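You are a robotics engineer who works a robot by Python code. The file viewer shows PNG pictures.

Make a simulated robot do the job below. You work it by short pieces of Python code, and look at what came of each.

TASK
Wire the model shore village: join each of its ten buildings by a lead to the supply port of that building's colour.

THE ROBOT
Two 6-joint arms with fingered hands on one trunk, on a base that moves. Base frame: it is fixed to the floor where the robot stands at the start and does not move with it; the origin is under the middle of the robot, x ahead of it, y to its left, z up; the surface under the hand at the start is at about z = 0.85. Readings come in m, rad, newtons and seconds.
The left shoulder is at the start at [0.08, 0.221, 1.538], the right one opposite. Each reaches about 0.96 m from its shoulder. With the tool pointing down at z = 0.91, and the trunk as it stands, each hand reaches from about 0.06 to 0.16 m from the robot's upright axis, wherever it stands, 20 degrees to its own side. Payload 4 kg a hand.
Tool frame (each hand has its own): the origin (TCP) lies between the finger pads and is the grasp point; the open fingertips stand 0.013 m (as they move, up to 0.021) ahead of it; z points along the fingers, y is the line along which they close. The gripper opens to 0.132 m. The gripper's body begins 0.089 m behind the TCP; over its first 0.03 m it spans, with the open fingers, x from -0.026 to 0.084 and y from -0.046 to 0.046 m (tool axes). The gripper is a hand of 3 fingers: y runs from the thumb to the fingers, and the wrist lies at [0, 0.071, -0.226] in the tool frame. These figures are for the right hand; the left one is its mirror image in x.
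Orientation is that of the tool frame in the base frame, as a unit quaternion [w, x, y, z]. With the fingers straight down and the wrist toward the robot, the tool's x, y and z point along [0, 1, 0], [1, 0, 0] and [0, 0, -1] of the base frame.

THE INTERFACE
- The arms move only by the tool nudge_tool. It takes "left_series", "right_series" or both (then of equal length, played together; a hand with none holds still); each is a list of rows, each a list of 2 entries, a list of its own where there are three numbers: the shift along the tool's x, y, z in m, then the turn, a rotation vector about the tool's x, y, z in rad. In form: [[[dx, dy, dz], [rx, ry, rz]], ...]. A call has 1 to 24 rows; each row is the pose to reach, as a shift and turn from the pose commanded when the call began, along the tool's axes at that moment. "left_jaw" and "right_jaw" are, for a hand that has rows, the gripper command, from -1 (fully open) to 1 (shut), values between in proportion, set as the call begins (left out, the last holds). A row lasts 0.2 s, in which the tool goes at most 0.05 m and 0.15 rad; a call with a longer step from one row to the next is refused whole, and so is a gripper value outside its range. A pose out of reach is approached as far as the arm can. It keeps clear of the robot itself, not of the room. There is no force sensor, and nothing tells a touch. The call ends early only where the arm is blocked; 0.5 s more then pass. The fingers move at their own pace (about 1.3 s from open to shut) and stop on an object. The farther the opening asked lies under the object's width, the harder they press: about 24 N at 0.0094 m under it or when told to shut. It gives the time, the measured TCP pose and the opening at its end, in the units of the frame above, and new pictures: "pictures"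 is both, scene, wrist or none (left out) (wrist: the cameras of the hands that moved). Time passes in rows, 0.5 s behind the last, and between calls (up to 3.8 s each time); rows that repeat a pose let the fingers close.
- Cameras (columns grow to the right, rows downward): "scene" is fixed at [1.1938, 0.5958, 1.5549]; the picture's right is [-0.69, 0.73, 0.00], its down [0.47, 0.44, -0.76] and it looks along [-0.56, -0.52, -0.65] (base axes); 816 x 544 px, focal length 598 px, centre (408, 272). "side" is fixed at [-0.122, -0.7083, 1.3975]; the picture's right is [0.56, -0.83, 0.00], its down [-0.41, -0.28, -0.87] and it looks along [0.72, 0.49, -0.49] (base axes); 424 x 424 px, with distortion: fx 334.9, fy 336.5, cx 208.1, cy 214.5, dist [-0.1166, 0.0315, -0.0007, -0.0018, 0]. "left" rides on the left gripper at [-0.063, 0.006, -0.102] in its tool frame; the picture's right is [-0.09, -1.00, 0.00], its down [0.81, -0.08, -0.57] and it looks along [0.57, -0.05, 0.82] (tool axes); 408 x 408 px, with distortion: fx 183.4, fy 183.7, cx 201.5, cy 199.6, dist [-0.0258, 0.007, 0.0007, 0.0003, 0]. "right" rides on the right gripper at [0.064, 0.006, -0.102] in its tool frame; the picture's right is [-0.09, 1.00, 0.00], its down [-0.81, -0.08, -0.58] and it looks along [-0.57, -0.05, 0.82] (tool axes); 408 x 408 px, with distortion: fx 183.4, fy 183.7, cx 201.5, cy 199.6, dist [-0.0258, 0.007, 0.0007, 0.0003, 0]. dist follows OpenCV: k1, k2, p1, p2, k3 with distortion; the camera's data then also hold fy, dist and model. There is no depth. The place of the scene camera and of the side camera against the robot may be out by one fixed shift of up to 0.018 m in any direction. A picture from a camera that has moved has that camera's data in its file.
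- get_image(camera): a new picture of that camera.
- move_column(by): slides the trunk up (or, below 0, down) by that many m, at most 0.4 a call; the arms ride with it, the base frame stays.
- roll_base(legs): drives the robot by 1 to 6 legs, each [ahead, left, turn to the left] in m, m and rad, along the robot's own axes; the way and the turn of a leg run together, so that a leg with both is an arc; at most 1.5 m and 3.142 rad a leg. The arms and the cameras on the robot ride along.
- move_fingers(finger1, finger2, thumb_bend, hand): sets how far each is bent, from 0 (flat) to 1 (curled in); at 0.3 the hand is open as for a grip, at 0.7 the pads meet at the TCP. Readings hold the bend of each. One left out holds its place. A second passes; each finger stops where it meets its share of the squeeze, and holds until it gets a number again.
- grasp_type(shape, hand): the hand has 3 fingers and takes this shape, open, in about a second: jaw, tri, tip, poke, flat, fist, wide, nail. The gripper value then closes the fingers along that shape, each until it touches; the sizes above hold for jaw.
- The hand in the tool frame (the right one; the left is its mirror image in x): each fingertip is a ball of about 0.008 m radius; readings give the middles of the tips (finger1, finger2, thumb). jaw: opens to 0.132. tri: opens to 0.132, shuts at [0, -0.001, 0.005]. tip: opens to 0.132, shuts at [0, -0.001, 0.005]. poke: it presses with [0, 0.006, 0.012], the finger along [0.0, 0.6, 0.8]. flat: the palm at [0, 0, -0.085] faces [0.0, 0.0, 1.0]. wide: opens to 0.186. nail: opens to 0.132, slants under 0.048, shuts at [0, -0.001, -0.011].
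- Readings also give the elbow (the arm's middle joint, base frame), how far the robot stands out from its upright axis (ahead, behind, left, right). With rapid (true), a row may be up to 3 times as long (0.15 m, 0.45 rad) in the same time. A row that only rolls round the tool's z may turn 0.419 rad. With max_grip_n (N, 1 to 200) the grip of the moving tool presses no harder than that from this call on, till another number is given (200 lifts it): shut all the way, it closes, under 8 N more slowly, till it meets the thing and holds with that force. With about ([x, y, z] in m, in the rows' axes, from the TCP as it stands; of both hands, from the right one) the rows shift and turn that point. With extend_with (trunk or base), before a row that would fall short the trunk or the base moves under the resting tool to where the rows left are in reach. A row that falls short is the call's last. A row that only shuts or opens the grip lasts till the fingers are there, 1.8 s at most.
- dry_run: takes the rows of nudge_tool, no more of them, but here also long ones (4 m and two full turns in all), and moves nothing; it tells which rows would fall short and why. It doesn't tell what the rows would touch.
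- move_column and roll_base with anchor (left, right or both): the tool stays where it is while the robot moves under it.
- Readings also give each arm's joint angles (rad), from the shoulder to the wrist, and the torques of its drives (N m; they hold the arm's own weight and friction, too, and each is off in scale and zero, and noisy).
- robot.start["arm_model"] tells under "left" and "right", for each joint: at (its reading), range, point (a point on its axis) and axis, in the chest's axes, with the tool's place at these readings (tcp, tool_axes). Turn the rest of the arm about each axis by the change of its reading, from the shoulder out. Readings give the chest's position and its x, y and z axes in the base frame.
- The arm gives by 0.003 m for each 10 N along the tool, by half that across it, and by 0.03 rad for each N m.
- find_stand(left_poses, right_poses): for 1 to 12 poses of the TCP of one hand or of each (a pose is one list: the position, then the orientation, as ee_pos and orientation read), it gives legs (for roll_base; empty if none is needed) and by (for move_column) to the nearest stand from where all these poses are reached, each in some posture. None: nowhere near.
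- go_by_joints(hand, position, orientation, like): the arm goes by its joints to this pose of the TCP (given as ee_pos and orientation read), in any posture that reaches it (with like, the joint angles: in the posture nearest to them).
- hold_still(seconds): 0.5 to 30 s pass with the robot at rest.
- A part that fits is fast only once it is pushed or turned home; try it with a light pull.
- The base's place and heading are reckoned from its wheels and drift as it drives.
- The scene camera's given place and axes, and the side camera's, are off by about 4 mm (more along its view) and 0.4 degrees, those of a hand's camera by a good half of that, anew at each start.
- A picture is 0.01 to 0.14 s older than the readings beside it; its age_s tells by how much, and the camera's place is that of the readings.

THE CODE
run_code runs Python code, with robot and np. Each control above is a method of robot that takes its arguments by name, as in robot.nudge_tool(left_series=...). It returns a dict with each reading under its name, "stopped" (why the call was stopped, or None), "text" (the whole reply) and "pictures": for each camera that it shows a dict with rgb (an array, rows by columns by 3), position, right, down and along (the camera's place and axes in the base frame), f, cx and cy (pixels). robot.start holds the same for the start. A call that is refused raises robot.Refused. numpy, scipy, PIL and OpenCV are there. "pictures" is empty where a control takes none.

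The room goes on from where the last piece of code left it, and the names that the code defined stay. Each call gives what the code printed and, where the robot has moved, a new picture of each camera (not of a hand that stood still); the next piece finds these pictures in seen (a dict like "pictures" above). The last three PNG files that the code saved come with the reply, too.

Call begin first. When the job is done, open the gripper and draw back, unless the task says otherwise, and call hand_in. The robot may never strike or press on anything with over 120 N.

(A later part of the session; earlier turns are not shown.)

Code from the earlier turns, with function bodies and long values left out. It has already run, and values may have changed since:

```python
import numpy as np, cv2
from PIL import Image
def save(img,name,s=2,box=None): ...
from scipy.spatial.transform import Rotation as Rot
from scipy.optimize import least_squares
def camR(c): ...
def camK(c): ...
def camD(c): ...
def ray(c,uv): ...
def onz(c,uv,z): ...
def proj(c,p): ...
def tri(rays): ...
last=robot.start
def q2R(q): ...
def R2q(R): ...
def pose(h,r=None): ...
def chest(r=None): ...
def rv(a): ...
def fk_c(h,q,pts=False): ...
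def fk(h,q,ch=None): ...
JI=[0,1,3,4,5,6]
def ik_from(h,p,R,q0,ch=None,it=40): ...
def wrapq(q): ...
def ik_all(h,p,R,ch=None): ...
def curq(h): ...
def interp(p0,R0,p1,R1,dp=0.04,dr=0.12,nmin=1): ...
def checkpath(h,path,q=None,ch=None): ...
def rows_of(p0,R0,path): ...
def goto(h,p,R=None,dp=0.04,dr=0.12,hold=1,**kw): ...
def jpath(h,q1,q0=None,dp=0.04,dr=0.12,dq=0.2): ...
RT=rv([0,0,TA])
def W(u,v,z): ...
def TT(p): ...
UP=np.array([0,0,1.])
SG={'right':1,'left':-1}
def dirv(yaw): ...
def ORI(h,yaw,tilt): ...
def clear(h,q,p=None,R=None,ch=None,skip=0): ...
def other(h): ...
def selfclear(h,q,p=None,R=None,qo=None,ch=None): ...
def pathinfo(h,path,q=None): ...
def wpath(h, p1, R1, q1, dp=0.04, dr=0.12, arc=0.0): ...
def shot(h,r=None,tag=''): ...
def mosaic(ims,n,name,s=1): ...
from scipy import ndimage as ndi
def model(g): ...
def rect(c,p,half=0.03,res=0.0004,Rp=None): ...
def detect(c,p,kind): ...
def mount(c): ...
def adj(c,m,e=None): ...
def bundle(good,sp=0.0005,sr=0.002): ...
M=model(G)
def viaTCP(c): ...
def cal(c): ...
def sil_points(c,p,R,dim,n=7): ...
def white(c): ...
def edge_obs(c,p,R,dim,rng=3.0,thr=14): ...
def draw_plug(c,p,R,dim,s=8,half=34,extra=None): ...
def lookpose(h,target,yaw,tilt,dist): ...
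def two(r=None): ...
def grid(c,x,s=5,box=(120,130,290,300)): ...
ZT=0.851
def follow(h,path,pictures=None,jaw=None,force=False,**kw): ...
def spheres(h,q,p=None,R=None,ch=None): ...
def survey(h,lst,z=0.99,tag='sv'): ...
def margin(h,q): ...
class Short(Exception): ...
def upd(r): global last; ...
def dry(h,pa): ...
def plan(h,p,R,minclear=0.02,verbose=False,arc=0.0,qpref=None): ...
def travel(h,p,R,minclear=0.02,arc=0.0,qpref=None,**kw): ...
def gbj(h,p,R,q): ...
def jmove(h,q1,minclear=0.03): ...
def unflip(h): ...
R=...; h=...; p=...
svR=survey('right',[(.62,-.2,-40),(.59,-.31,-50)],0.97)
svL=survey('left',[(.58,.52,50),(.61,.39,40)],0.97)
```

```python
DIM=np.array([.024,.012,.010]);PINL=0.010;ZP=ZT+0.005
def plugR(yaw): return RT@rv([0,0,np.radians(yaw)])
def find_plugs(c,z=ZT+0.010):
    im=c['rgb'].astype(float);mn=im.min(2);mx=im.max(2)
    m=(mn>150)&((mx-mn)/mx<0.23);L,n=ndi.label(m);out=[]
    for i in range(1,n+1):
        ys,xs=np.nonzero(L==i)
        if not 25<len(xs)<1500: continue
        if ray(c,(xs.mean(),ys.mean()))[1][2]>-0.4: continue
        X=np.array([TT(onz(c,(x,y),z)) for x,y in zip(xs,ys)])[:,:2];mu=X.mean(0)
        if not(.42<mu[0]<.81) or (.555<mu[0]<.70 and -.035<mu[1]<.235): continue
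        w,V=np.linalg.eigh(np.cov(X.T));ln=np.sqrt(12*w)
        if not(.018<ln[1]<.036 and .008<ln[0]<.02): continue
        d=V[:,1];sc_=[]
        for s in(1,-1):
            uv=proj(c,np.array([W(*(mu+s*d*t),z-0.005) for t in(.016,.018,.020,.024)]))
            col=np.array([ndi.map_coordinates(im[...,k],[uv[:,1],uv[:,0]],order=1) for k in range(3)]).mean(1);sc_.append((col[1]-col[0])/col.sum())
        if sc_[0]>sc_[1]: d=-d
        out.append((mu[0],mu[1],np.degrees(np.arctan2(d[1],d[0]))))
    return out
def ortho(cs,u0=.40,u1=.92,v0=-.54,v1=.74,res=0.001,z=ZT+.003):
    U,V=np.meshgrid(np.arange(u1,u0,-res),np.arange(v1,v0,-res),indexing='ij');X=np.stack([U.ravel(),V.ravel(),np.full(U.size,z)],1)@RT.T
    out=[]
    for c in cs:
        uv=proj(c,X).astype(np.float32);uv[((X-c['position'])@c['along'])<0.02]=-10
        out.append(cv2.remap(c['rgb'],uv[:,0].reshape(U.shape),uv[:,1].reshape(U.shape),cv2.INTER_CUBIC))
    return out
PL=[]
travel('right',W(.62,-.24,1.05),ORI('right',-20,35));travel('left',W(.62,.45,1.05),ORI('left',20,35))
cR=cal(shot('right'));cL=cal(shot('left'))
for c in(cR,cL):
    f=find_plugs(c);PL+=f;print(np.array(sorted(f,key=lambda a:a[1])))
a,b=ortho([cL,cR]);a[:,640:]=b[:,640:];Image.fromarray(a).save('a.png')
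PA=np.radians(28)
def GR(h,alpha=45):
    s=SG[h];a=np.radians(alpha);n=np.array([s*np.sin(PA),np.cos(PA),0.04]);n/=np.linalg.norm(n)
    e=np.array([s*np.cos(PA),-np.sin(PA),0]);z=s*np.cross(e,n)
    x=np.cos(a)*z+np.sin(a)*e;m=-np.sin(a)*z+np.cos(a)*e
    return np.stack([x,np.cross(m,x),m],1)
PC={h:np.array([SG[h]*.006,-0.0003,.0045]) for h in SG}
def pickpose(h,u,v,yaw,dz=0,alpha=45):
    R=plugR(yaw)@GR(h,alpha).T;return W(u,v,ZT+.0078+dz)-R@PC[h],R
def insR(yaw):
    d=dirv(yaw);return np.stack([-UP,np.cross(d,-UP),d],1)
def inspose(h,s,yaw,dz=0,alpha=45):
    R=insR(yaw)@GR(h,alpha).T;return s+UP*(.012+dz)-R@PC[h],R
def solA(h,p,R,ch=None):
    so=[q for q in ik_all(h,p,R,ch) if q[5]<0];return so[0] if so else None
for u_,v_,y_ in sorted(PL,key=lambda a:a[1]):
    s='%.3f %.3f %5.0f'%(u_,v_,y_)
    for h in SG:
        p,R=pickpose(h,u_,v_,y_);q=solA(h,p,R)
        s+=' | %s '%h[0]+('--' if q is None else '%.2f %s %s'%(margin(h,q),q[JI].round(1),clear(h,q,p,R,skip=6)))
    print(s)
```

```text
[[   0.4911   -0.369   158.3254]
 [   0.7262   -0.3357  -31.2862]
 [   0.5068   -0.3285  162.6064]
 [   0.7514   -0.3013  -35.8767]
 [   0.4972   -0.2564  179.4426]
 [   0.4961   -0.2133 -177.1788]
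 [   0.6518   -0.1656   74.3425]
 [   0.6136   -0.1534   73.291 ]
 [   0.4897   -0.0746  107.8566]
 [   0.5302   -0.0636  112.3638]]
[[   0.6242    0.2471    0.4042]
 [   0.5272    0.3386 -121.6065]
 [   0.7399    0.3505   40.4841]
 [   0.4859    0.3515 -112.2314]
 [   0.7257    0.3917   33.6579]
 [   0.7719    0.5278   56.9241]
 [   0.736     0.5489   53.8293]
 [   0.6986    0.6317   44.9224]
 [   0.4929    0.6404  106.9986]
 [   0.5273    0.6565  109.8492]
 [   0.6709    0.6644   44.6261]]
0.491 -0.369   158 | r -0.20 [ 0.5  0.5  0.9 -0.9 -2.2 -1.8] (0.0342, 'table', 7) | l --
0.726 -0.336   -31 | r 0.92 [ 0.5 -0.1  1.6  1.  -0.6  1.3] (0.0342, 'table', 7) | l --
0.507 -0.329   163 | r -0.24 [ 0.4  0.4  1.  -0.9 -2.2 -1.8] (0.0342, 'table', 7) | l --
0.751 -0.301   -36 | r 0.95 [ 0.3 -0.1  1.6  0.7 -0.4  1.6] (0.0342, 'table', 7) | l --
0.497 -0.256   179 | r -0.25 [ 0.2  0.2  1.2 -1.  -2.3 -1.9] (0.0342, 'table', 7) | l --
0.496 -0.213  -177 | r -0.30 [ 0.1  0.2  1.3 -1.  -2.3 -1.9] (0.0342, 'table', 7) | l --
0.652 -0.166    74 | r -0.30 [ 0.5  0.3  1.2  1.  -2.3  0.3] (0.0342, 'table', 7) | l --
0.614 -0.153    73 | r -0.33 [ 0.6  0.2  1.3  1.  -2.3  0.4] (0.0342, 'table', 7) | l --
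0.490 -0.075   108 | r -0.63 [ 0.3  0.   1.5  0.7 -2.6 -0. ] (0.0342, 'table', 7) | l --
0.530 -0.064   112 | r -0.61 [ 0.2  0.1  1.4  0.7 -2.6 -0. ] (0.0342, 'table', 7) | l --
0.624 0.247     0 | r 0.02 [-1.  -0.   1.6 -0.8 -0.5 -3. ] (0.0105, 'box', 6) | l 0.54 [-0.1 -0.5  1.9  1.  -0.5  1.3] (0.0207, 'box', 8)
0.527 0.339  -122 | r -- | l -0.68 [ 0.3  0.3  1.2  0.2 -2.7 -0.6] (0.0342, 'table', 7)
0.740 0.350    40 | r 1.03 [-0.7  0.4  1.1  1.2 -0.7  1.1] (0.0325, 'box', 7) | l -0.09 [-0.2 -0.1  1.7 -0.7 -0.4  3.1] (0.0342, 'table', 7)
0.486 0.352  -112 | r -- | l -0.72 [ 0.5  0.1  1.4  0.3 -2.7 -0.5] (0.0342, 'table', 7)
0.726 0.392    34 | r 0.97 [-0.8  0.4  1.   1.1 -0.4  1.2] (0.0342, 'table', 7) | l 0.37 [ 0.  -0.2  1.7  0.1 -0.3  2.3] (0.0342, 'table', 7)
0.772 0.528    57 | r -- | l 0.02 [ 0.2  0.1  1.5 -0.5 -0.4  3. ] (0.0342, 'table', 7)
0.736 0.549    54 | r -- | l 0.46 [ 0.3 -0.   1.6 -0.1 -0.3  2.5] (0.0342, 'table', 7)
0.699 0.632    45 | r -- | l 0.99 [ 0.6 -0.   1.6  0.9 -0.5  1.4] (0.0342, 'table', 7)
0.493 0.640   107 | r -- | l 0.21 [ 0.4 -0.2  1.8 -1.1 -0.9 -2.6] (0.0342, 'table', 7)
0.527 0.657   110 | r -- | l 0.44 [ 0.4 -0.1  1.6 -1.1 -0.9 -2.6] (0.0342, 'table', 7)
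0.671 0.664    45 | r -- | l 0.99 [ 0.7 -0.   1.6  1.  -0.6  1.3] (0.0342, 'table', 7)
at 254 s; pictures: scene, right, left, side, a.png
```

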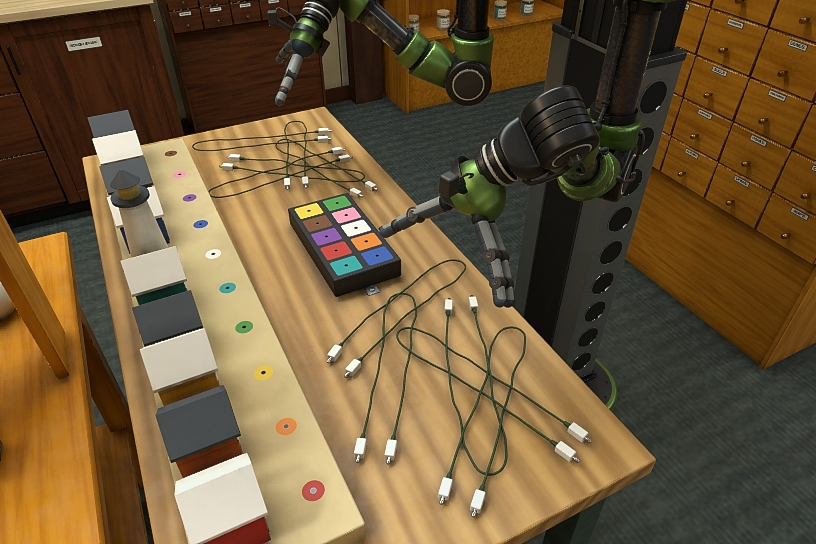

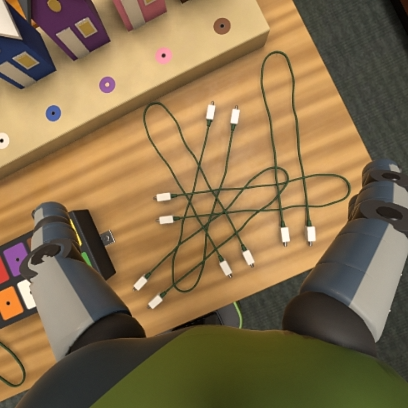

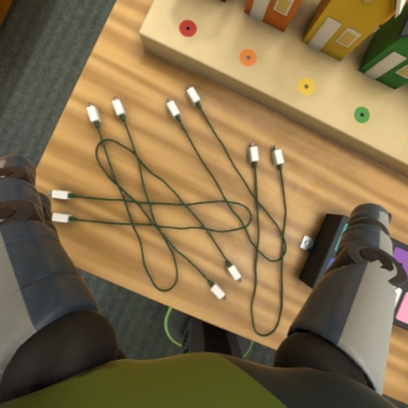

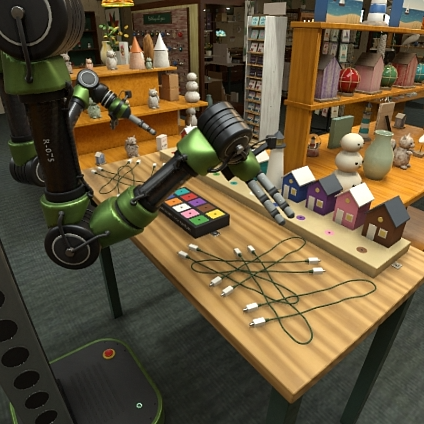

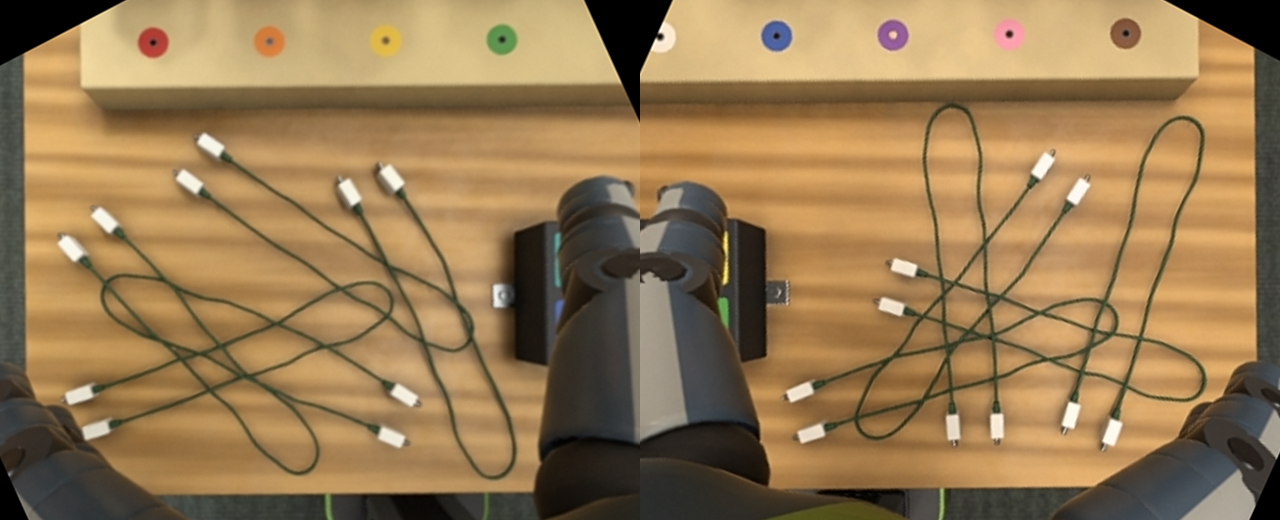

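```python
def fing(h,wait=0,**kw):
    r=upd(robot.move_fingers(hand=h,**kw))
    if wait: r=upd(robot.hold_still(seconds=wait))
    return r
def pinch_shape(h):
    upd(robot.grasp_type(shape='jaw',hand=h))
    fing(h,finger1=0.55,thumb_bend=0.5,finger2=1.0,wait=1.5);fing(h,finger1=0.675,thumb_bend=0.60,finger2=1.0,wait=.5)
    print(last[h+'_bend'],last[h+'_fingertips'])
def top_obs(c,p,R,rng):
    Wc=white(c);o=[];s=np.arange(-rng-1,rng+1.01,0.25);cen=proj(c,p+R[:,2]*DIM[2]/2)
    for ax,sg in((0,1),(0,-1),(1,1),(1,-1)):
        ot=1-ax
        for t in np.linspace(-.38,.38,12 if ax==1 else 7):
            X=np.zeros(3);X[ax]=sg*.5;X[ot]=t;X[2]=.5;X=X*DIM
            uv=proj(c,p+R@X);X2=X.copy();X2[ot]+=.001;d=proj(c,p+R@X2)-uv;nn=np.array([d[1],-d[0]])/np.linalg.norm(d)
            if nn@(uv-cen)<0: nn=-nn
            side=(proj(c,p+R@(X-[0,0,DIM[2]]))-uv)@nn
            pts=uv+s[:,None]*nn
            v=ndi.map_coordinates(Wc,[pts[:,1],pts[:,0]],order=3,prefilter=False,mode='nearest')
            g=(v[:-4]-v[4:]);sg_=s[2:-2];i=int((g*np.exp(-sg_**2/(2*(rng*1.2)**2))).argmax())
            if 0<i<len(g)-1 and g[i]>14 and v[max(0,i-2)]>100:
                den=g[i-1]-2*g[i]+g[i+1];off=np.clip(0.5*(g[i-1]-g[i+1])/den,-1,1) if den<0 else 0
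                o.append((X,nn,uv+nn*(sg_[i]+off*.25),1.0 if side<0.6 else 0.25))
    return o
def fit_flat(c,u,v,yaw,z=None):
    z=ZP if z is None else z
    x0=np.array([u,v,yaw])
    for rng in(5,4,3,2,1.5):
        o=top_obs(c,W(x0[0],x0[1],z),plugR(x0[2]),rng)
        X=np.array([a[0] for a in o]);N=np.array([a[1] for a in o]);U=np.array([a[2] for a in o]);w=np.array([a[3] for a in o])
        f=lambda x:np.r_[((proj(c,W(x[0],x[1],z)+X@plugR(x[2]).T)-U)*N).sum(1)*w/0.3,(x-x0)/[.005,.005,10]]
        s=least_squares(f,x0,loss='soft_l1',x_scale=[.001,.001,1]);x0=s.x
    return x0,len(o),float(np.std(s.fun[:-3])*.3)
def look(h,tag=''): return cal(shot(h,None,tag))
def nearest_plug(c,u,v,yaw,maxd=0.012):
    f=find_plugs(c)
    if f:
        b=min(f,key=lambda a:np.hypot(a[0]-u,a[1]-v))
        if np.hypot(b[0]-u,b[1]-v)<maxd:
            dy=(b[2]-yaw+90)%180-90
            return b[0],b[1],yaw+dy
    return u,v,yaw
h='right';pinch_shape(h)
pl=np.array([0.7507,-0.2993,-34.6])
travel(h,*pickpose(h,*pl,dz=0.035))
c=look(h);pl,n,e=fit_flat(c,*nearest_plug(c,*pl));print(pl,n,e)
i1=draw_plug(c,W(pl[0],pl[1],ZP),plugR(pl[2]),DIM,6,50)
def nvec(h,R): return R@GR(h)[:,1]*np.sign(GR(h)[1,1])
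p,R=pickpose(h,*pl,dz=0.012);goto(h,p+nvec(h,R)*.003,R,dp=0.01)
c=look(h);pl,n,e=fit_flat(c,*pl);print(pl,n,e)
mosaic([i1,draw_plug(c,W(pl[0],pl[1],ZP),plugR(pl[2]),DIM,6,50)],2,'a.png')
tp,tR=pose(h);print([TT(tp+tR@np.array(t)) for t in last[h+'_fingertips']])
```

```text
[0.67, 1.0, 0.6] [[0.0119, 0.013, 0.0048], [-0.0121, -0.0221, -0.0439], [-0.0001, -0.0265, 0.0048]]
[  0.7502  -0.3003 -34.7317] 31 0.12270558639220552
[  0.7511  -0.3003 -34.9916] 38 0.10762989585952609
[array([ 0.7398, -0.3146,  0.8703]), array([ 0.7347, -0.2574,  0.9001]), array([ 0.7684, -0.2851,  0.8749])]
at 263 s; pictures: scene, right, side, a.png
```

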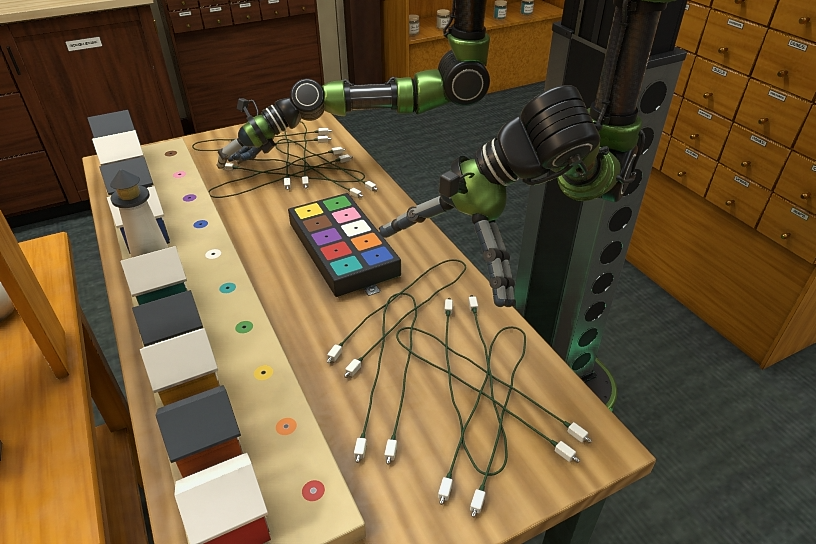

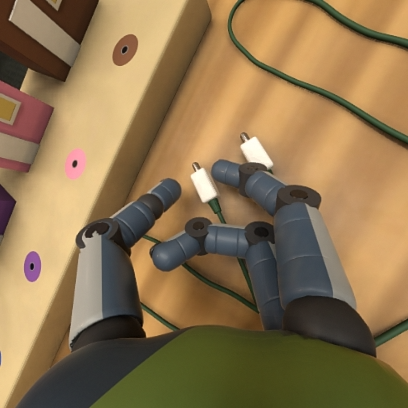

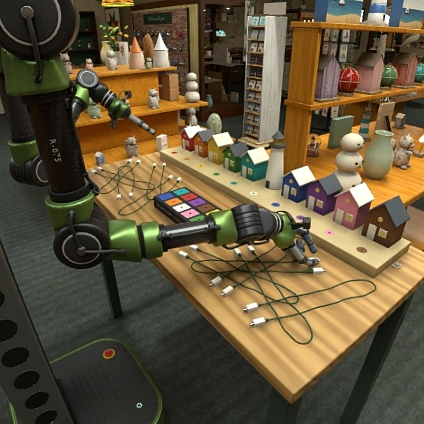

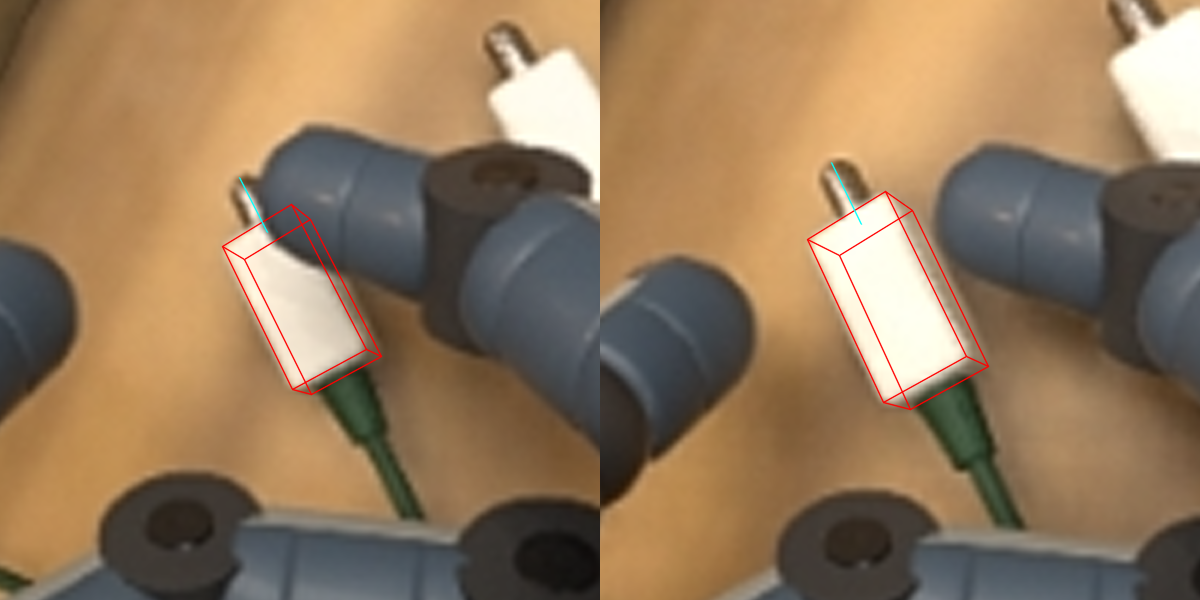

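```python
def rel(h,d,w=(0,0,0),step=0.005,hold=1,about=None,**kw):
    # world shift d, world rotation vector w (about world point 'about'), relative to the commanded pose
    p0,R0=pose(h);d=np.array(d,float);w=np.array(w,float);ab=p0 if about is None else np.array(about)
    n=max(1,int(np.ceil(np.linalg.norm(d)/step-1e-6)),int(np.ceil(np.linalg.norm(w)/0.08)))
    pa=[(ab+rv(w*k/n)@(p0-ab)+d*k/n,rv(w*k/n)@R0) for k in range(1,n+1)]
    return follow(h,pa+[pa[-1]]*hold,force=True,**kw)
def tips(h):
    tp,tR=pose(h);return np.array([TT(tp+tR@np.array(t)) for t in last[h+'_fingertips']])
def st(h): print(TT(pose(h)[0]),'f1',tips(h)[0],np.array(last[h+'_fingertips'][0]),np.array(last[h+'_joint torques'])[JI])
p,R=pickpose(h,*pl,dz=0.004);goto(h,p+nvec(h,R)*.0025,R,dp=0.005);st(h)
ims=[]
for k in range(5):
    rel(h,-UP*.0015);st(h);c=look(h);x,n,e=fit_flat(c,*pl);print('   ',x,c['position'][2],proj(c,W(x[0],x[1],ZP)))
    if k in(1,4): ims.append(draw_plug(c,W(x[0],x[1],ZP),plugR(x[2]),DIM,5,70))
mosaic(ims,2,'a.png')
```

```text
[ 0.7453 -0.2965  0.862 ] f1 [ 0.7404 -0.3141  0.8622] [0.0119 0.013  0.0048] [ 1.35  9.3   6.78 -0.07  1.04 -0.13]
[ 0.7461 -0.2955  0.8606] f1 [ 0.7412 -0.313   0.8608] [0.0119 0.013  0.0048] [ 1.14  9.45  6.47 -0.03  0.95 -0.15]
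    [  0.7514  -0.2998 -35.1654] 0.9774105076950848 [202.1723 182.1159]
[ 0.7453 -0.2959  0.8589] f1 [ 0.7403 -0.3134  0.8591] [0.0119 0.013  0.0048] [ 1.77  9.54  5.54 -0.02  0.79 -0.09]
    [  0.7511  -0.2999 -35.0769] 0.9770094042498315 [201.375  182.8716]
[ 0.7453 -0.2957  0.8588] f1 [ 0.7402 -0.3132  0.8591] [0.0119 0.013  0.0048] [ 0.39  7.82  4.58 -0.06  0.31  0.32]
    [  0.7505  -0.2996 -35.2198] 0.9763169806322756 [201.3154 182.727 ]
[ 0.7456 -0.2959  0.8584] f1 [ 0.7405 -0.3135  0.8587] [0.0119 0.013  0.0048] [ 1.17  7.14  3.56 -0.12  0.18  0.31]
    [  0.7512  -0.2993 -35.1383] 0.9764072327120439 [201.3216 183.011 ]
[ 0.7454 -0.2957  0.8591] f1 [ 0.7404 -0.3133  0.8595] [0.0119 0.013  0.0048] [ 1.96  5.77  2.94  0.19 -0.23  0.42]
    [  0.7506  -0.2996 -34.9695] 0.9763557577617519 [201.8357 183.3193]
at 268 s; pictures: scene, right, side, a.png
```

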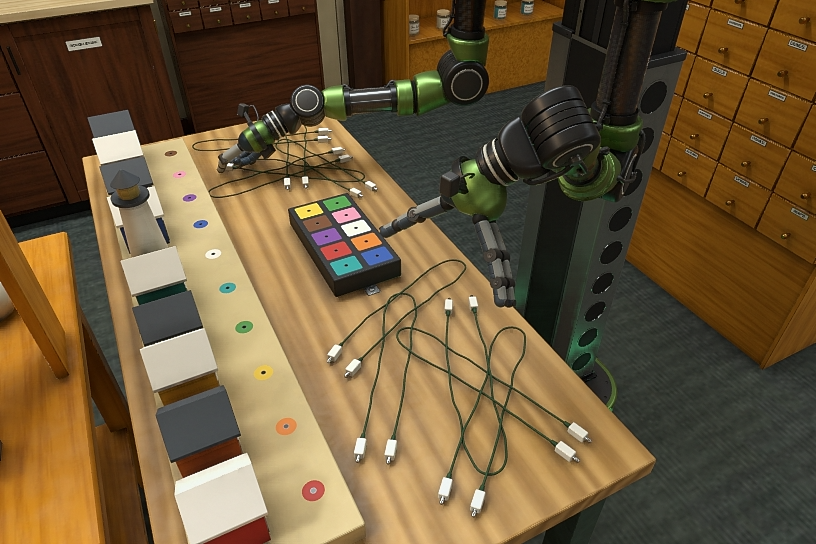

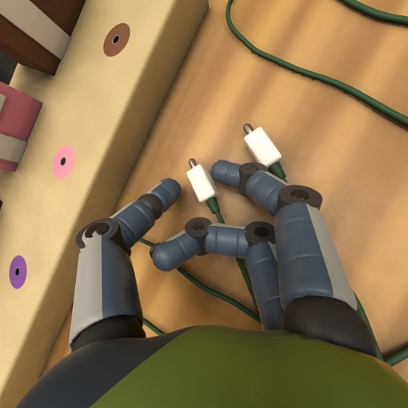

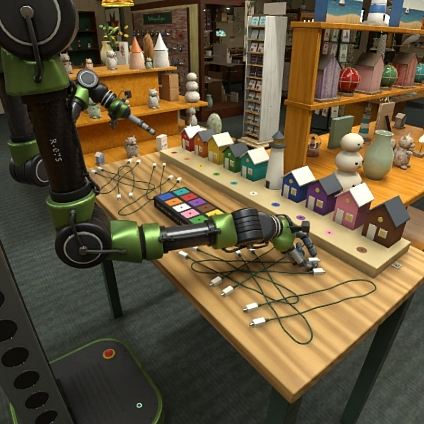

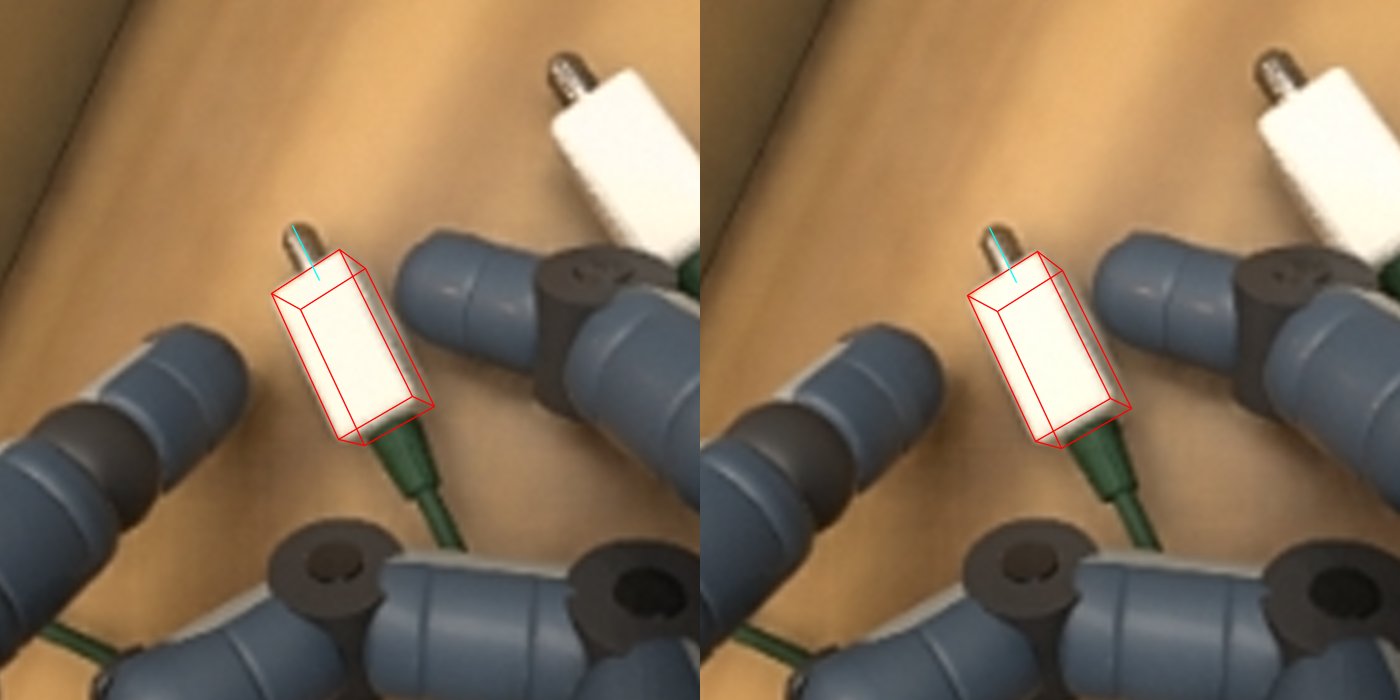

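```python
rel(h,UP*.0042);st(h)
R=pose(h)[1];nn=nvec(h,R);nn[2]=0
rel(h,-nn*.0028);st(h)
ims=[]
def crop(c,s=5,box=(140,120,280,260)): return cv2.resize(c['rgb'][box[1]:box[3],box[0]:box[2]],None,fx=s,fy=s,interpolation=cv2.INTER_CUBIC)
fing(h,thumb_bend=0.665);ims.append(crop(look(h),4));st(h)
r=fing(h,finger1=0.76,thumb_bend=0.76,wait=.5);print(r['right_bend'],r['right_fingertips'],r['right_grip_width']);st(h);ims.append(crop(look(h),4))
rel(h,UP*.03,step=.008);r=last;print(r['right_bend'],r['right_fingertips'],r['right_grip_width']);ims.append(crop(look(h),4))
mosaic(ims,3,'a.png')
```

```text
[ 0.745  -0.296   0.8592] f1 [ 0.7361 -0.3153  0.8591] [0.012  0.0171 0.0037] [ 1.93  7.54  5.66 -0.19  0.5   0.17]
[ 0.7474 -0.294   0.8583] f1 [ 0.7431 -0.3113  0.8581] [0.0116 0.0125 0.0054] [ 1.81  9.1   6.14 -0.11  0.89 -0.03]
[ 0.7477 -0.2939  0.8587] f1 [ 0.7425 -0.3121  0.8586] [0.0121 0.0136 0.0052] [ 2.19  8.41  5.79 -0.13  0.53  0.03]
[0.66, 1.0, 0.72] [[0.012, 0.0147, 0.0048], [-0.0121, -0.0221, -0.0439], [0.0001, -0.0059, 0.0028]] 0.0091
[ 0.747  -0.2937  0.8617] f1 [ 0.7406 -0.3122  0.8614] [0.012  0.0147 0.0048] [ 2.5   5.94  3.86 -0.38  0.13  0.23]
[0.65, 1.0, 0.72] [[0.0116, 0.0162, 0.0056], [-0.0121, -0.0221, -0.0439], [0.0003, -0.0046, 0.0024]] 0.0095
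at 274 s; pictures: scene, right, side, a.png
```

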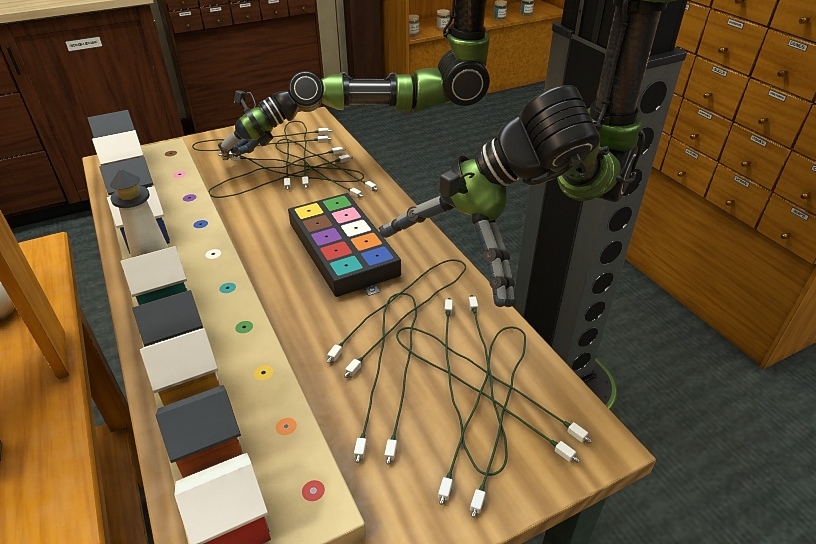

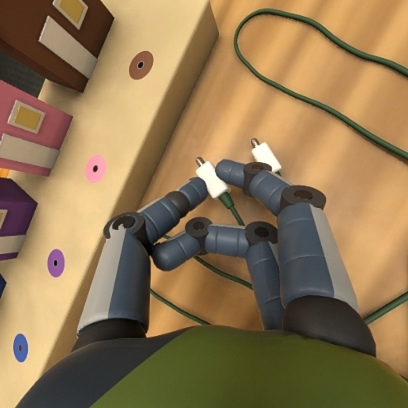

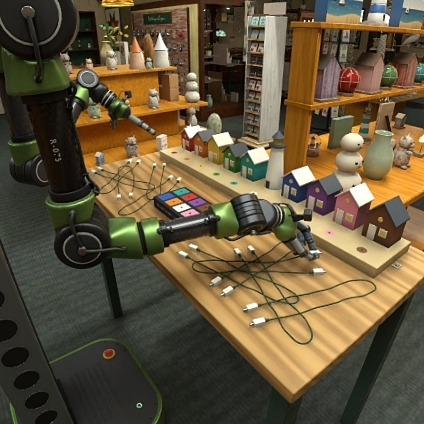

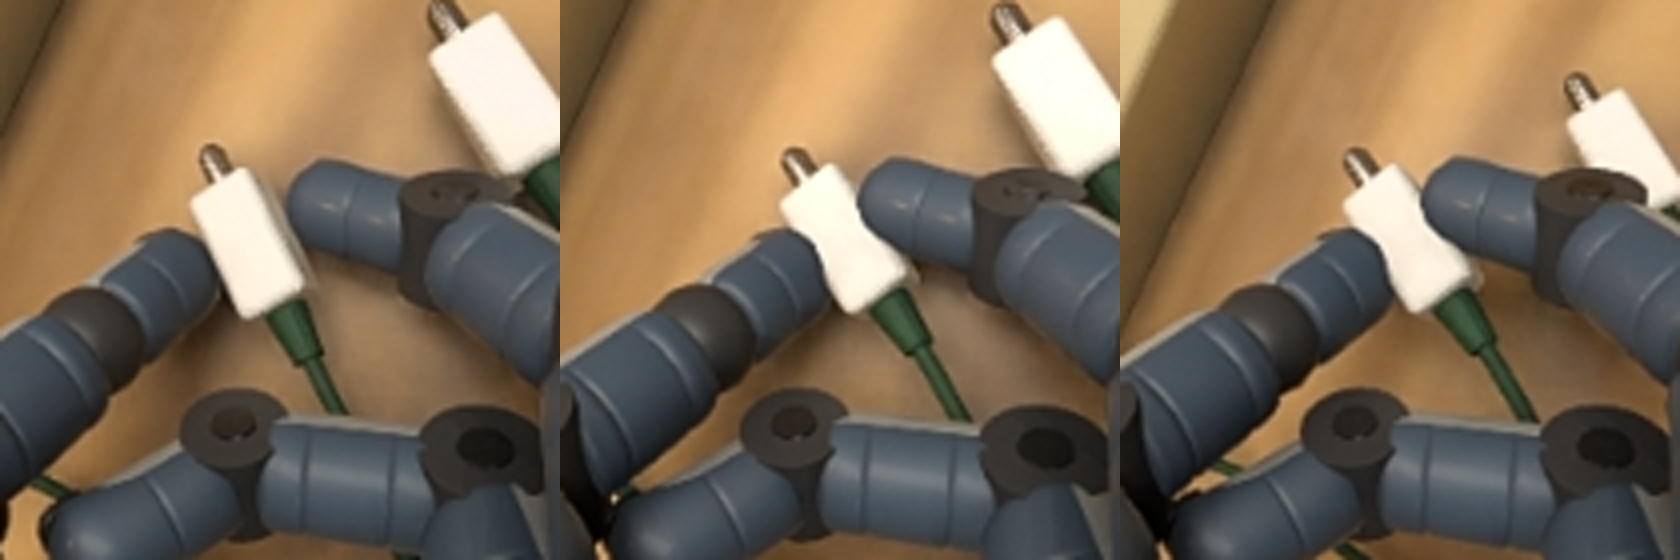

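```python
print(curq(h))
for k in ['Bbrown','Bpink','Bpurple','Bblue','Bwhite','Pbrown','Pblue']:
    print(k,TT(M[k]))
    for yaw in range(105,290,20):
        p,R=inspose('right',M[k],yaw);q=solA('right',p,R)
        if q is not None: print('   ',yaw,'%.2f'%margin('right',q),q[JI].round(2),clear('right',q,p,R,skip=3))
```

```text
[ 0.333 -0.089  0.     1.728  0.63  -0.524  1.717]
Bbrown [ 0.8599 -0.371   0.8847]
    125 0.36 [ 0.19  0.67  0.83 -0.68 -1.65 -0.08] (0.0098, 'houses', 3)
    145 0.53 [ 0.24  0.51  1.1  -0.68 -1.48 -0.46] (0.021, 'board', 5)
    165 0.74 [ 0.32  0.43  1.23 -0.57 -1.27 -0.85] (0.0209, 'board', 5)
    185 0.94 [ 0.42  0.42  1.25 -0.36 -1.07 -1.28] (0.0209, 'board', 5)
    205 1.06 [ 0.51  0.48  1.16 -0.05 -0.95 -1.77] (0.0209, 'board', 5)
    225 0.70 [ 0.57  0.6   0.95  0.27 -0.91 -2.3 ] (0.0209, 'board', 5)
    245 0.15 [ 0.6   0.85  0.49  0.58 -0.88 -2.85] (0.0147, 'houses', 5)
Bpink [ 0.859  -0.266   0.8847]
    125 0.22 [ 0.02  0.63  0.91 -0.65 -1.79  0.04] (0.0107, 'houses', 3)
    145 0.38 [ 0.05  0.46  1.18 -0.69 -1.63 -0.34] (0.021, 'board', 5)
    165 0.60 [ 0.13  0.36  1.34 -0.63 -1.41 -0.7 ] (0.0209, 'board', 5)
    185 0.81 [ 0.22  0.32  1.4  -0.46 -1.19 -1.1 ] (0.0209, 'board', 5)
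    205 0.97 [ 0.32  0.35  1.36 -0.18 -1.04 -1.57] (0.0209, 'board', 5)
    225 0.93 [ 0.4   0.43  1.23  0.14 -0.98 -2.07] (0.0209, 'board', 5)
    245 0.44 [ 0.45  0.58  0.99  0.42 -1.01 -2.56] (0.0156, 'houses', 5)
    265 -0.04 [ 0.46  0.83  0.54  0.65 -1.02 -3.05] (-0.0017, 'houses', 5)
Bpurple [ 0.8581 -0.161   0.8847]
    125 0.14 [-0.16  0.66  0.85 -0.6  -1.87  0.2 ] (0.0115, 'houses', 3)
    145 0.27 [-0.14  0.48  1.16 -0.69 -1.74 -0.18] (0.0211, 'board', 5)
    165 0.47 [-0.08  0.35  1.35 -0.67 -1.53 -0.54] (0.0209, 'board', 5)
    185 0.70 [ 0.01  0.29  1.44 -0.55 -1.31 -0.92] (0.0209, 'board', 5)
    205 0.89 [ 0.12  0.28  1.45 -0.32 -1.12 -1.35] (0.0209, 'board', 5)
    225 0.99 [ 0.21  0.34  1.37 -0.01 -1.02 -1.84] (0.0209, 'board', 5)
    245 0.67 [ 0.28  0.45  1.2   0.29 -1.02 -2.33] (0.0164, 'houses', 5)
    265 0.22 [ 0.3   0.62  0.92  0.53 -1.07 -2.78] (-0.0008, 'houses', 5)
    285 0.04 [ 0.3   0.98  0.24  0.74 -1.02  2.97] (-0.0286, 'houses', 10)
Bblue [ 0.8573 -0.056   0.8847]
    125 0.14 [-0.33  0.79  0.61 -0.52 -1.86  0.41] (0.0124, 'houses', 3)
    145 0.19 [-0.32  0.56  1.02 -0.66 -1.81 -0.01] (0.0212, 'board', 5)
    165 0.37 [-0.28  0.41  1.26 -0.69 -1.64 -0.37] (0.0209, 'board', 5)
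    185 0.59 [-0.2   0.32  1.4  -0.62 -1.41 -0.73] (0.0209, 'board', 5)
    205 0.81 [-0.1   0.28  1.46 -0.44 -1.2  -1.14] (0.0209, 'board', 5)
    225 0.95 [ 0.    0.31  1.42 -0.16 -1.05 -1.6 ] (0.0209, 'board', 5)
    245 0.90 [ 0.08  0.4   1.28  0.15 -1.01 -2.1 ] (0.0173, 'houses', 5)
    265 0.43 [ 0.13  0.54  1.06  0.43 -1.04 -2.57] (0.0, 'houses', 5)
    285 -0.02 [ 0.14  0.75  0.68  0.63 -1.09 -3.02] (-0.0277, 'houses', 10)
Bwhite [0.8564 0.049  0.8847]
    145 0.21 [-0.48  0.74  0.71 -0.6  -1.8   0.21] (0.0214, 'board', 5)
    165 0.31 [-0.46  0.53  1.07 -0.69 -1.69 -0.18] (0.0209, 'board', 5)
    185 0.51 [-0.4   0.41  1.27 -0.67 -1.5  -0.55] (0.0209, 'board', 5)
    205 0.73 [-0.31  0.34  1.37 -0.54 -1.27 -0.93] (0.0209, 'board', 5)
    225 0.92 [-0.21  0.34  1.37 -0.31 -1.09 -1.37] (0.0209, 'board', 5)
    245 1.02 [-0.12  0.4   1.27  0.   -0.99 -1.86] (0.0182, 'light', 5)
    265 0.64 [-0.06  0.53  1.08  0.31 -0.98 -2.36] (0.0009, 'light', 5)
    285 0.16 [-0.03  0.72  0.74  0.56 -1.01 -2.84] (-0.0269, 'houses', 10)
Pbrown [0.6562 0.0518 0.8908]
    105 -0.34 [-0.62  0.45  1.22 -0.18 -2.34  1.  ] (0.021, 'box', 5)
    125 -0.31 [-0.67  0.32  1.41 -0.43 -2.32  0.58] (0.021, 'box', 5)
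    145 -0.19 [-0.7   0.19  1.6  -0.61 -2.2   0.2 ] (0.021, 'box', 5)
    165 -0.00 [-0.69  0.06  1.76 -0.71 -2.01 -0.15] (0.021, 'box', 5)
    185 0.25 [-0.63 -0.06  1.9  -0.7  -1.76 -0.47] (0.021, 'box', 5)
    205 0.45 [-0.51 -0.15  1.98 -0.6  -1.48 -0.83] (0.021, 'box', 5)
    225 0.46 [-0.36 -0.17  2.   -0.38 -1.25 -1.26] (0.021, 'box', 5)
    245 0.39 [-0.21 -0.13  1.96 -0.06 -1.14 -1.77] (0.021, 'box', 5)
    265 0.70 [-0.1  -0.04  1.87  0.25 -1.19 -2.24] (0.021, 'box', 5)
    285 0.37 [-0.06  0.09  1.72  0.47 -1.31 -2.63] (0.0231, 'box', 5)
Pblue [0.5952 0.1951 0.8908]
    105 -0.22 [-0.88  0.64  0.9   0.05 -2.23  1.35] (0.0245, 'box', 5)
    125 -0.29 [-0.94  0.52  1.11 -0.19 -2.3   0.97] (0.0279, 'box', 5)
    145 -0.27 [-0.99  0.38  1.32 -0.44 -2.28  0.56] (0.0278, 'box', 5)
    165 -0.16 [-1.01  0.24  1.53 -0.62 -2.17  0.18] (0.0242, 'box', 5)
    185 0.03 [-1.    0.11  1.7  -0.71 -1.98 -0.17] (0.021, 'box', 5)
    205 0.27 [-0.94 -0.01  1.84 -0.7  -1.73 -0.5 ] (0.021, 'box', 5)
    225 0.54 [-0.83 -0.09  1.92 -0.59 -1.47 -0.86] (0.021, 'box', 5)
    245 0.38 [-0.68 -0.11  1.94 -0.36 -1.24 -1.29] (0.021, 'box', 5)
    265 0.67 [-0.54 -0.07  1.9  -0.05 -1.14 -1.79] (0.021, 'box', 5)
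    285 0.75 [-0.44  0.03  1.79  0.26 -1.18 -2.25] (0.021, 'box', 5)
at 274 s; pictures: none, as the robot has not moved
```

```python
c_pick=look(h)
goto(h,pose(h)[0]+W(-.01,0,.09),dp=0.02)
p,R=inspose(h,W(.79,-.35,.885),205,dz=0.08)
g=plan(h,p,R,verbose=True,qpref=solA(h,p,R));print(g[1])
r=follow(h,g[2]+[g[2][-1]],force=True);print(curq(h),last['right_fingertips'])
c=look(h);mosaic([crop(c_pick),crop(c)],2,'a.png')
```

```text
slerp 21 {'margin': -1.458, 'jump': 0.156, 'err': 0.0, 'q': array([ 0.5367,  0.302 ,  0.    ,  1.6604, -0.0258, -1.2738,  4.4602]), 'clear': (0.0856, 'board', 0), 'self': 0.286}
wrist 36 {'margin': 0.585, 'jump': 0.106, 'err': 0.0, 'q': array([ 0.5367,  0.302 ,  0.    ,  1.6604, -0.0258, -1.2738, -1.823 ]), 'clear': (0.0838, 'table', 5), 'self': 0.282}
joint 35 {'margin': 0.578, 'jump': 0.107, 'err': 0.0, 'q': array([ 0.5367,  0.302 ,  0.    ,  1.6604, -0.0258, -1.2738, -1.823 ]), 'clear': (0.0607, 'houses', 2), 'self': 0.284}
Traceback (most recent call last):
  File "code30", line 5, in <module>
    g=plan(h,p,R,verbose=True,qpref=solA(h,p,R));print(g[1])
  File "code21", line 36, in plan
    raise RuntimeError('no path: '+str(inf))
RuntimeError: no path: [('slerp', 21, {'margin': -1.458, 'jump': 0.156, 'err': 0.0, 'q': array([ 0.5367,  0.302 ,  0.    ,  1.6604, -0.0258, -1.2738,  4.4602]), 'clear': (0.0856, 'board', 0), 'self': 0.286}), ('wrist', 36, {'margin': 0.585, 'jump': 0.106, 'err': 0.0, 'q': array([ 0.5367,  0.302 ,  0.    ,  1.6604, -0.0258, -1.2738, -1.823 ]), 'clear': (0.0838, 'table', 5), 'self': 0.282}), ('joint', 35, {'margin': 0.578, 'jump': 0.107, 'err': 0.0, 'q': array([ 0.5367,  0.302 ,  0.    ,  1.6604, -0.0258, -1.2738, -1.823 ]), 'clear': (0.0607, 'houses', 2), 'self': 0.284}), 'right hand would fall short: row 15, 16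, 17, 18 (row 15: joint 6 at its end (1 is at the shoulder); short by 0.002 m and 2.129 rad; another posture of the arm reaches the last pose; with extend_with the robot looks for a place from which the rows are in reach)\nright fingertips at the last pose, as now bent (base frame): [[0.629, -0.577, 0.978], [0.602, -0.626, 1.014], [0.63, -0.601, 0.98]]', 'right hand would fall short: row 15, 16, 17, 18 (row 15: joint 6 at its end (1 is at the shoulder); short by 0.005 m and 2.164 rad; another posture of the arm reaches the last pose; with extend_with the robot looks for a place from which the rows are in reach)\nright fingertips at the last pose, as now bent (base frame): [[0.629, -0.577, 0.978], [0.602, -0.626, 1.014], [0.63, -0.601, 0.98]]']
at 277 s; pictures: scene, right, side
```

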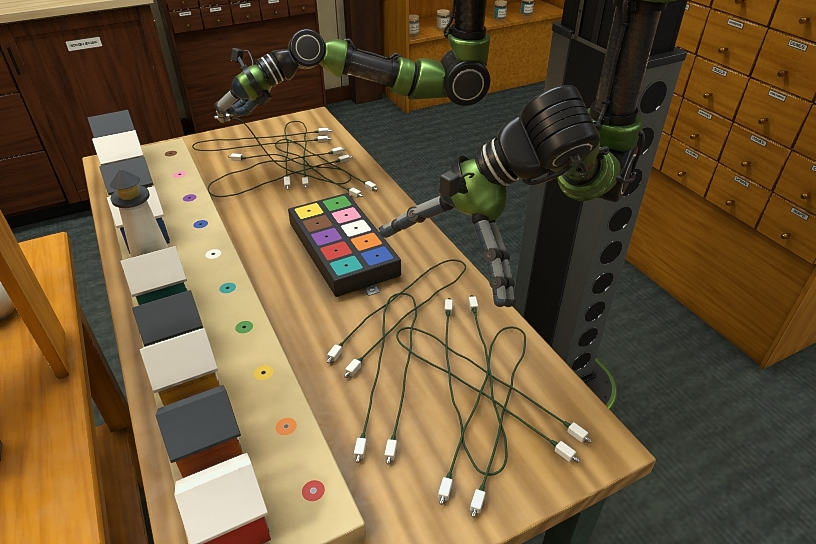

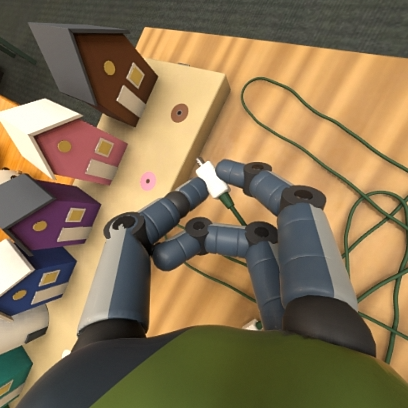

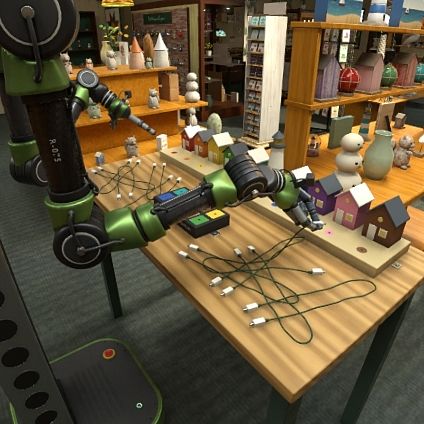

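```python
c=look(h);mosaic([crop(c_pick,8,(165,130,265,230)),crop(c,8,(165,130,265,230))],2,'a.png')
save(robot.get_image(camera='scene')['pictures']['scene']['rgb'],'b.png',6,(190,60,330,200))
print(last['right_fingertips'])
```

```text
[[0.0116, 0.0162, 0.0056], [-0.0121, -0.0221, -0.0439], [0.0003, -0.0046, 0.0024]]
at 277 s; pictures: a.png, b.png
```

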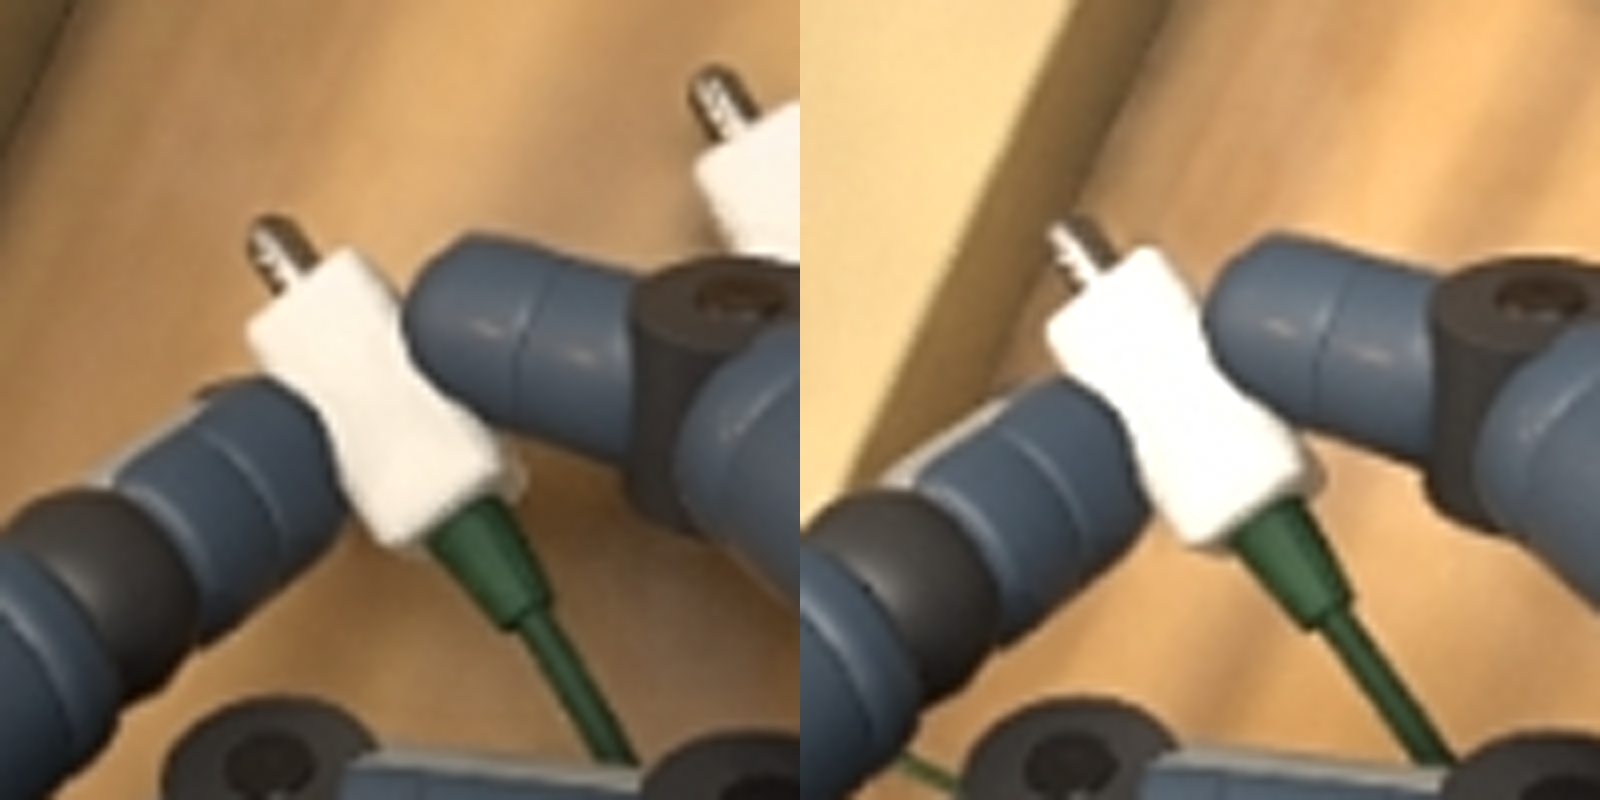

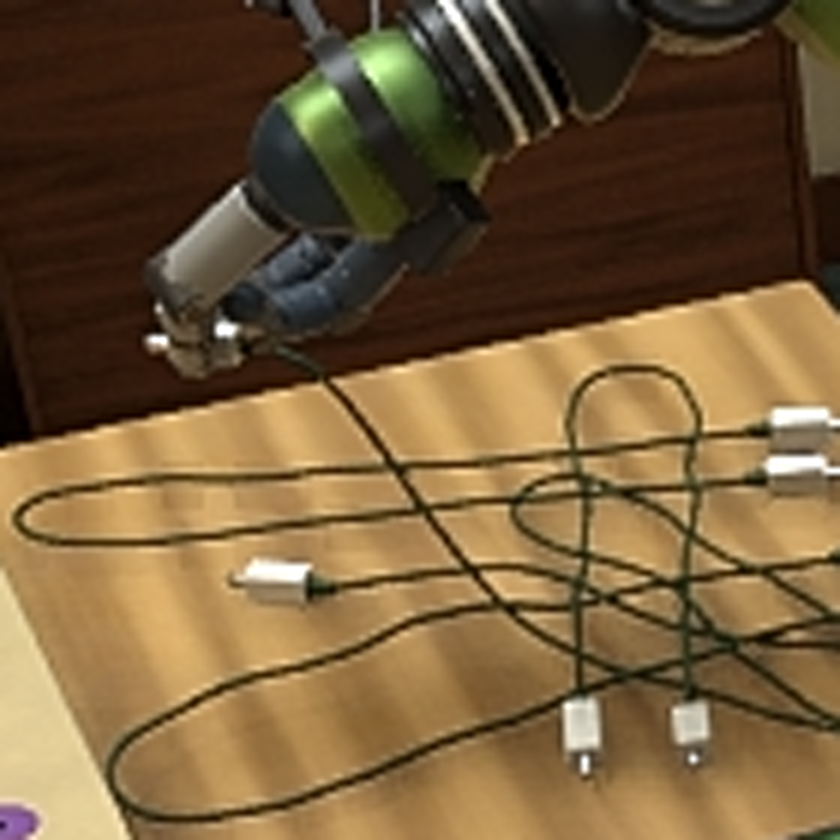

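```python
def segs(p0,R0,path):
    out=[];cur=[];b=(p0,R0)
    for p,R in path:
        if len(cur)==24 or (cur and Rot.from_matrix(b[1].T@R).magnitude()>2.4):
            out.append((b,cur));b=cur[-1];cur=[]
        cur.append((p,R))
    return out+[(b,cur)]
def follow(h,path,pictures=None,jaw=None,force=False,**kw):
    if not force:
        c=checkpath(h,path)
        if c['margin']<0.02 or c['err']>2e-3 or c['jump']>0.8: raise RuntimeError('bad path %s'%c)
    S_=segs(*pose(h),path)
    for i,(b,seg) in enumerate(S_):
        a={h+'_series':rows_of(*b,seg)};a.update(kw)
        if jaw is not None:a[h+'_jaw']=jaw
        if pictures and i==len(S_)-1:a['pictures']=pictures
        r=upd(robot.nudge_tool(**a))
        if r['stopped']: raise Short('stopped '+str(r['stopped']))
    return r
def dry(h,pa):
    p0,R0=pose(h);k=len(pa)
    for i,(p,R) in enumerate(pa):
        if Rot.from_matrix(R0.T@R).magnitude()>2.7: k=i;break
    pa=pa[:k];st_=int(np.ceil(len(pa)/24));sub=pa[::-1][::st_][::-1]
    t=robot.dry_run(**{h+'_series':rows_of(p0,R0,sub)})['text']
    return 'fall short' not in t,t
g=plan(h,p,R,qpref=solA(h,p,R));print(g[1])
r=follow(h,g[2]+[g[2][-1]],force=True);print(curq(h),last['right_fingertips'])
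c=look(h);mosaic([crop(c_pick,6,(165,130,265,230)),crop(c,6,(165,130,265,230))],2,'a.png')
save(robot.get_image(camera='scene')['pictures']['scene']['rgb'],'b.png',4,(140,40,380,220))
```

```text
wrist
[ 0.538  0.295  0.     1.676 -0.023 -1.274 -1.822] [[0.0116, 0.0162, 0.0056], [-0.0121, -0.0221, -0.0439], [0.0003, -0.0046, 0.0024]]
at 286 s; pictures: scene, right, side, a.png, b.png
```

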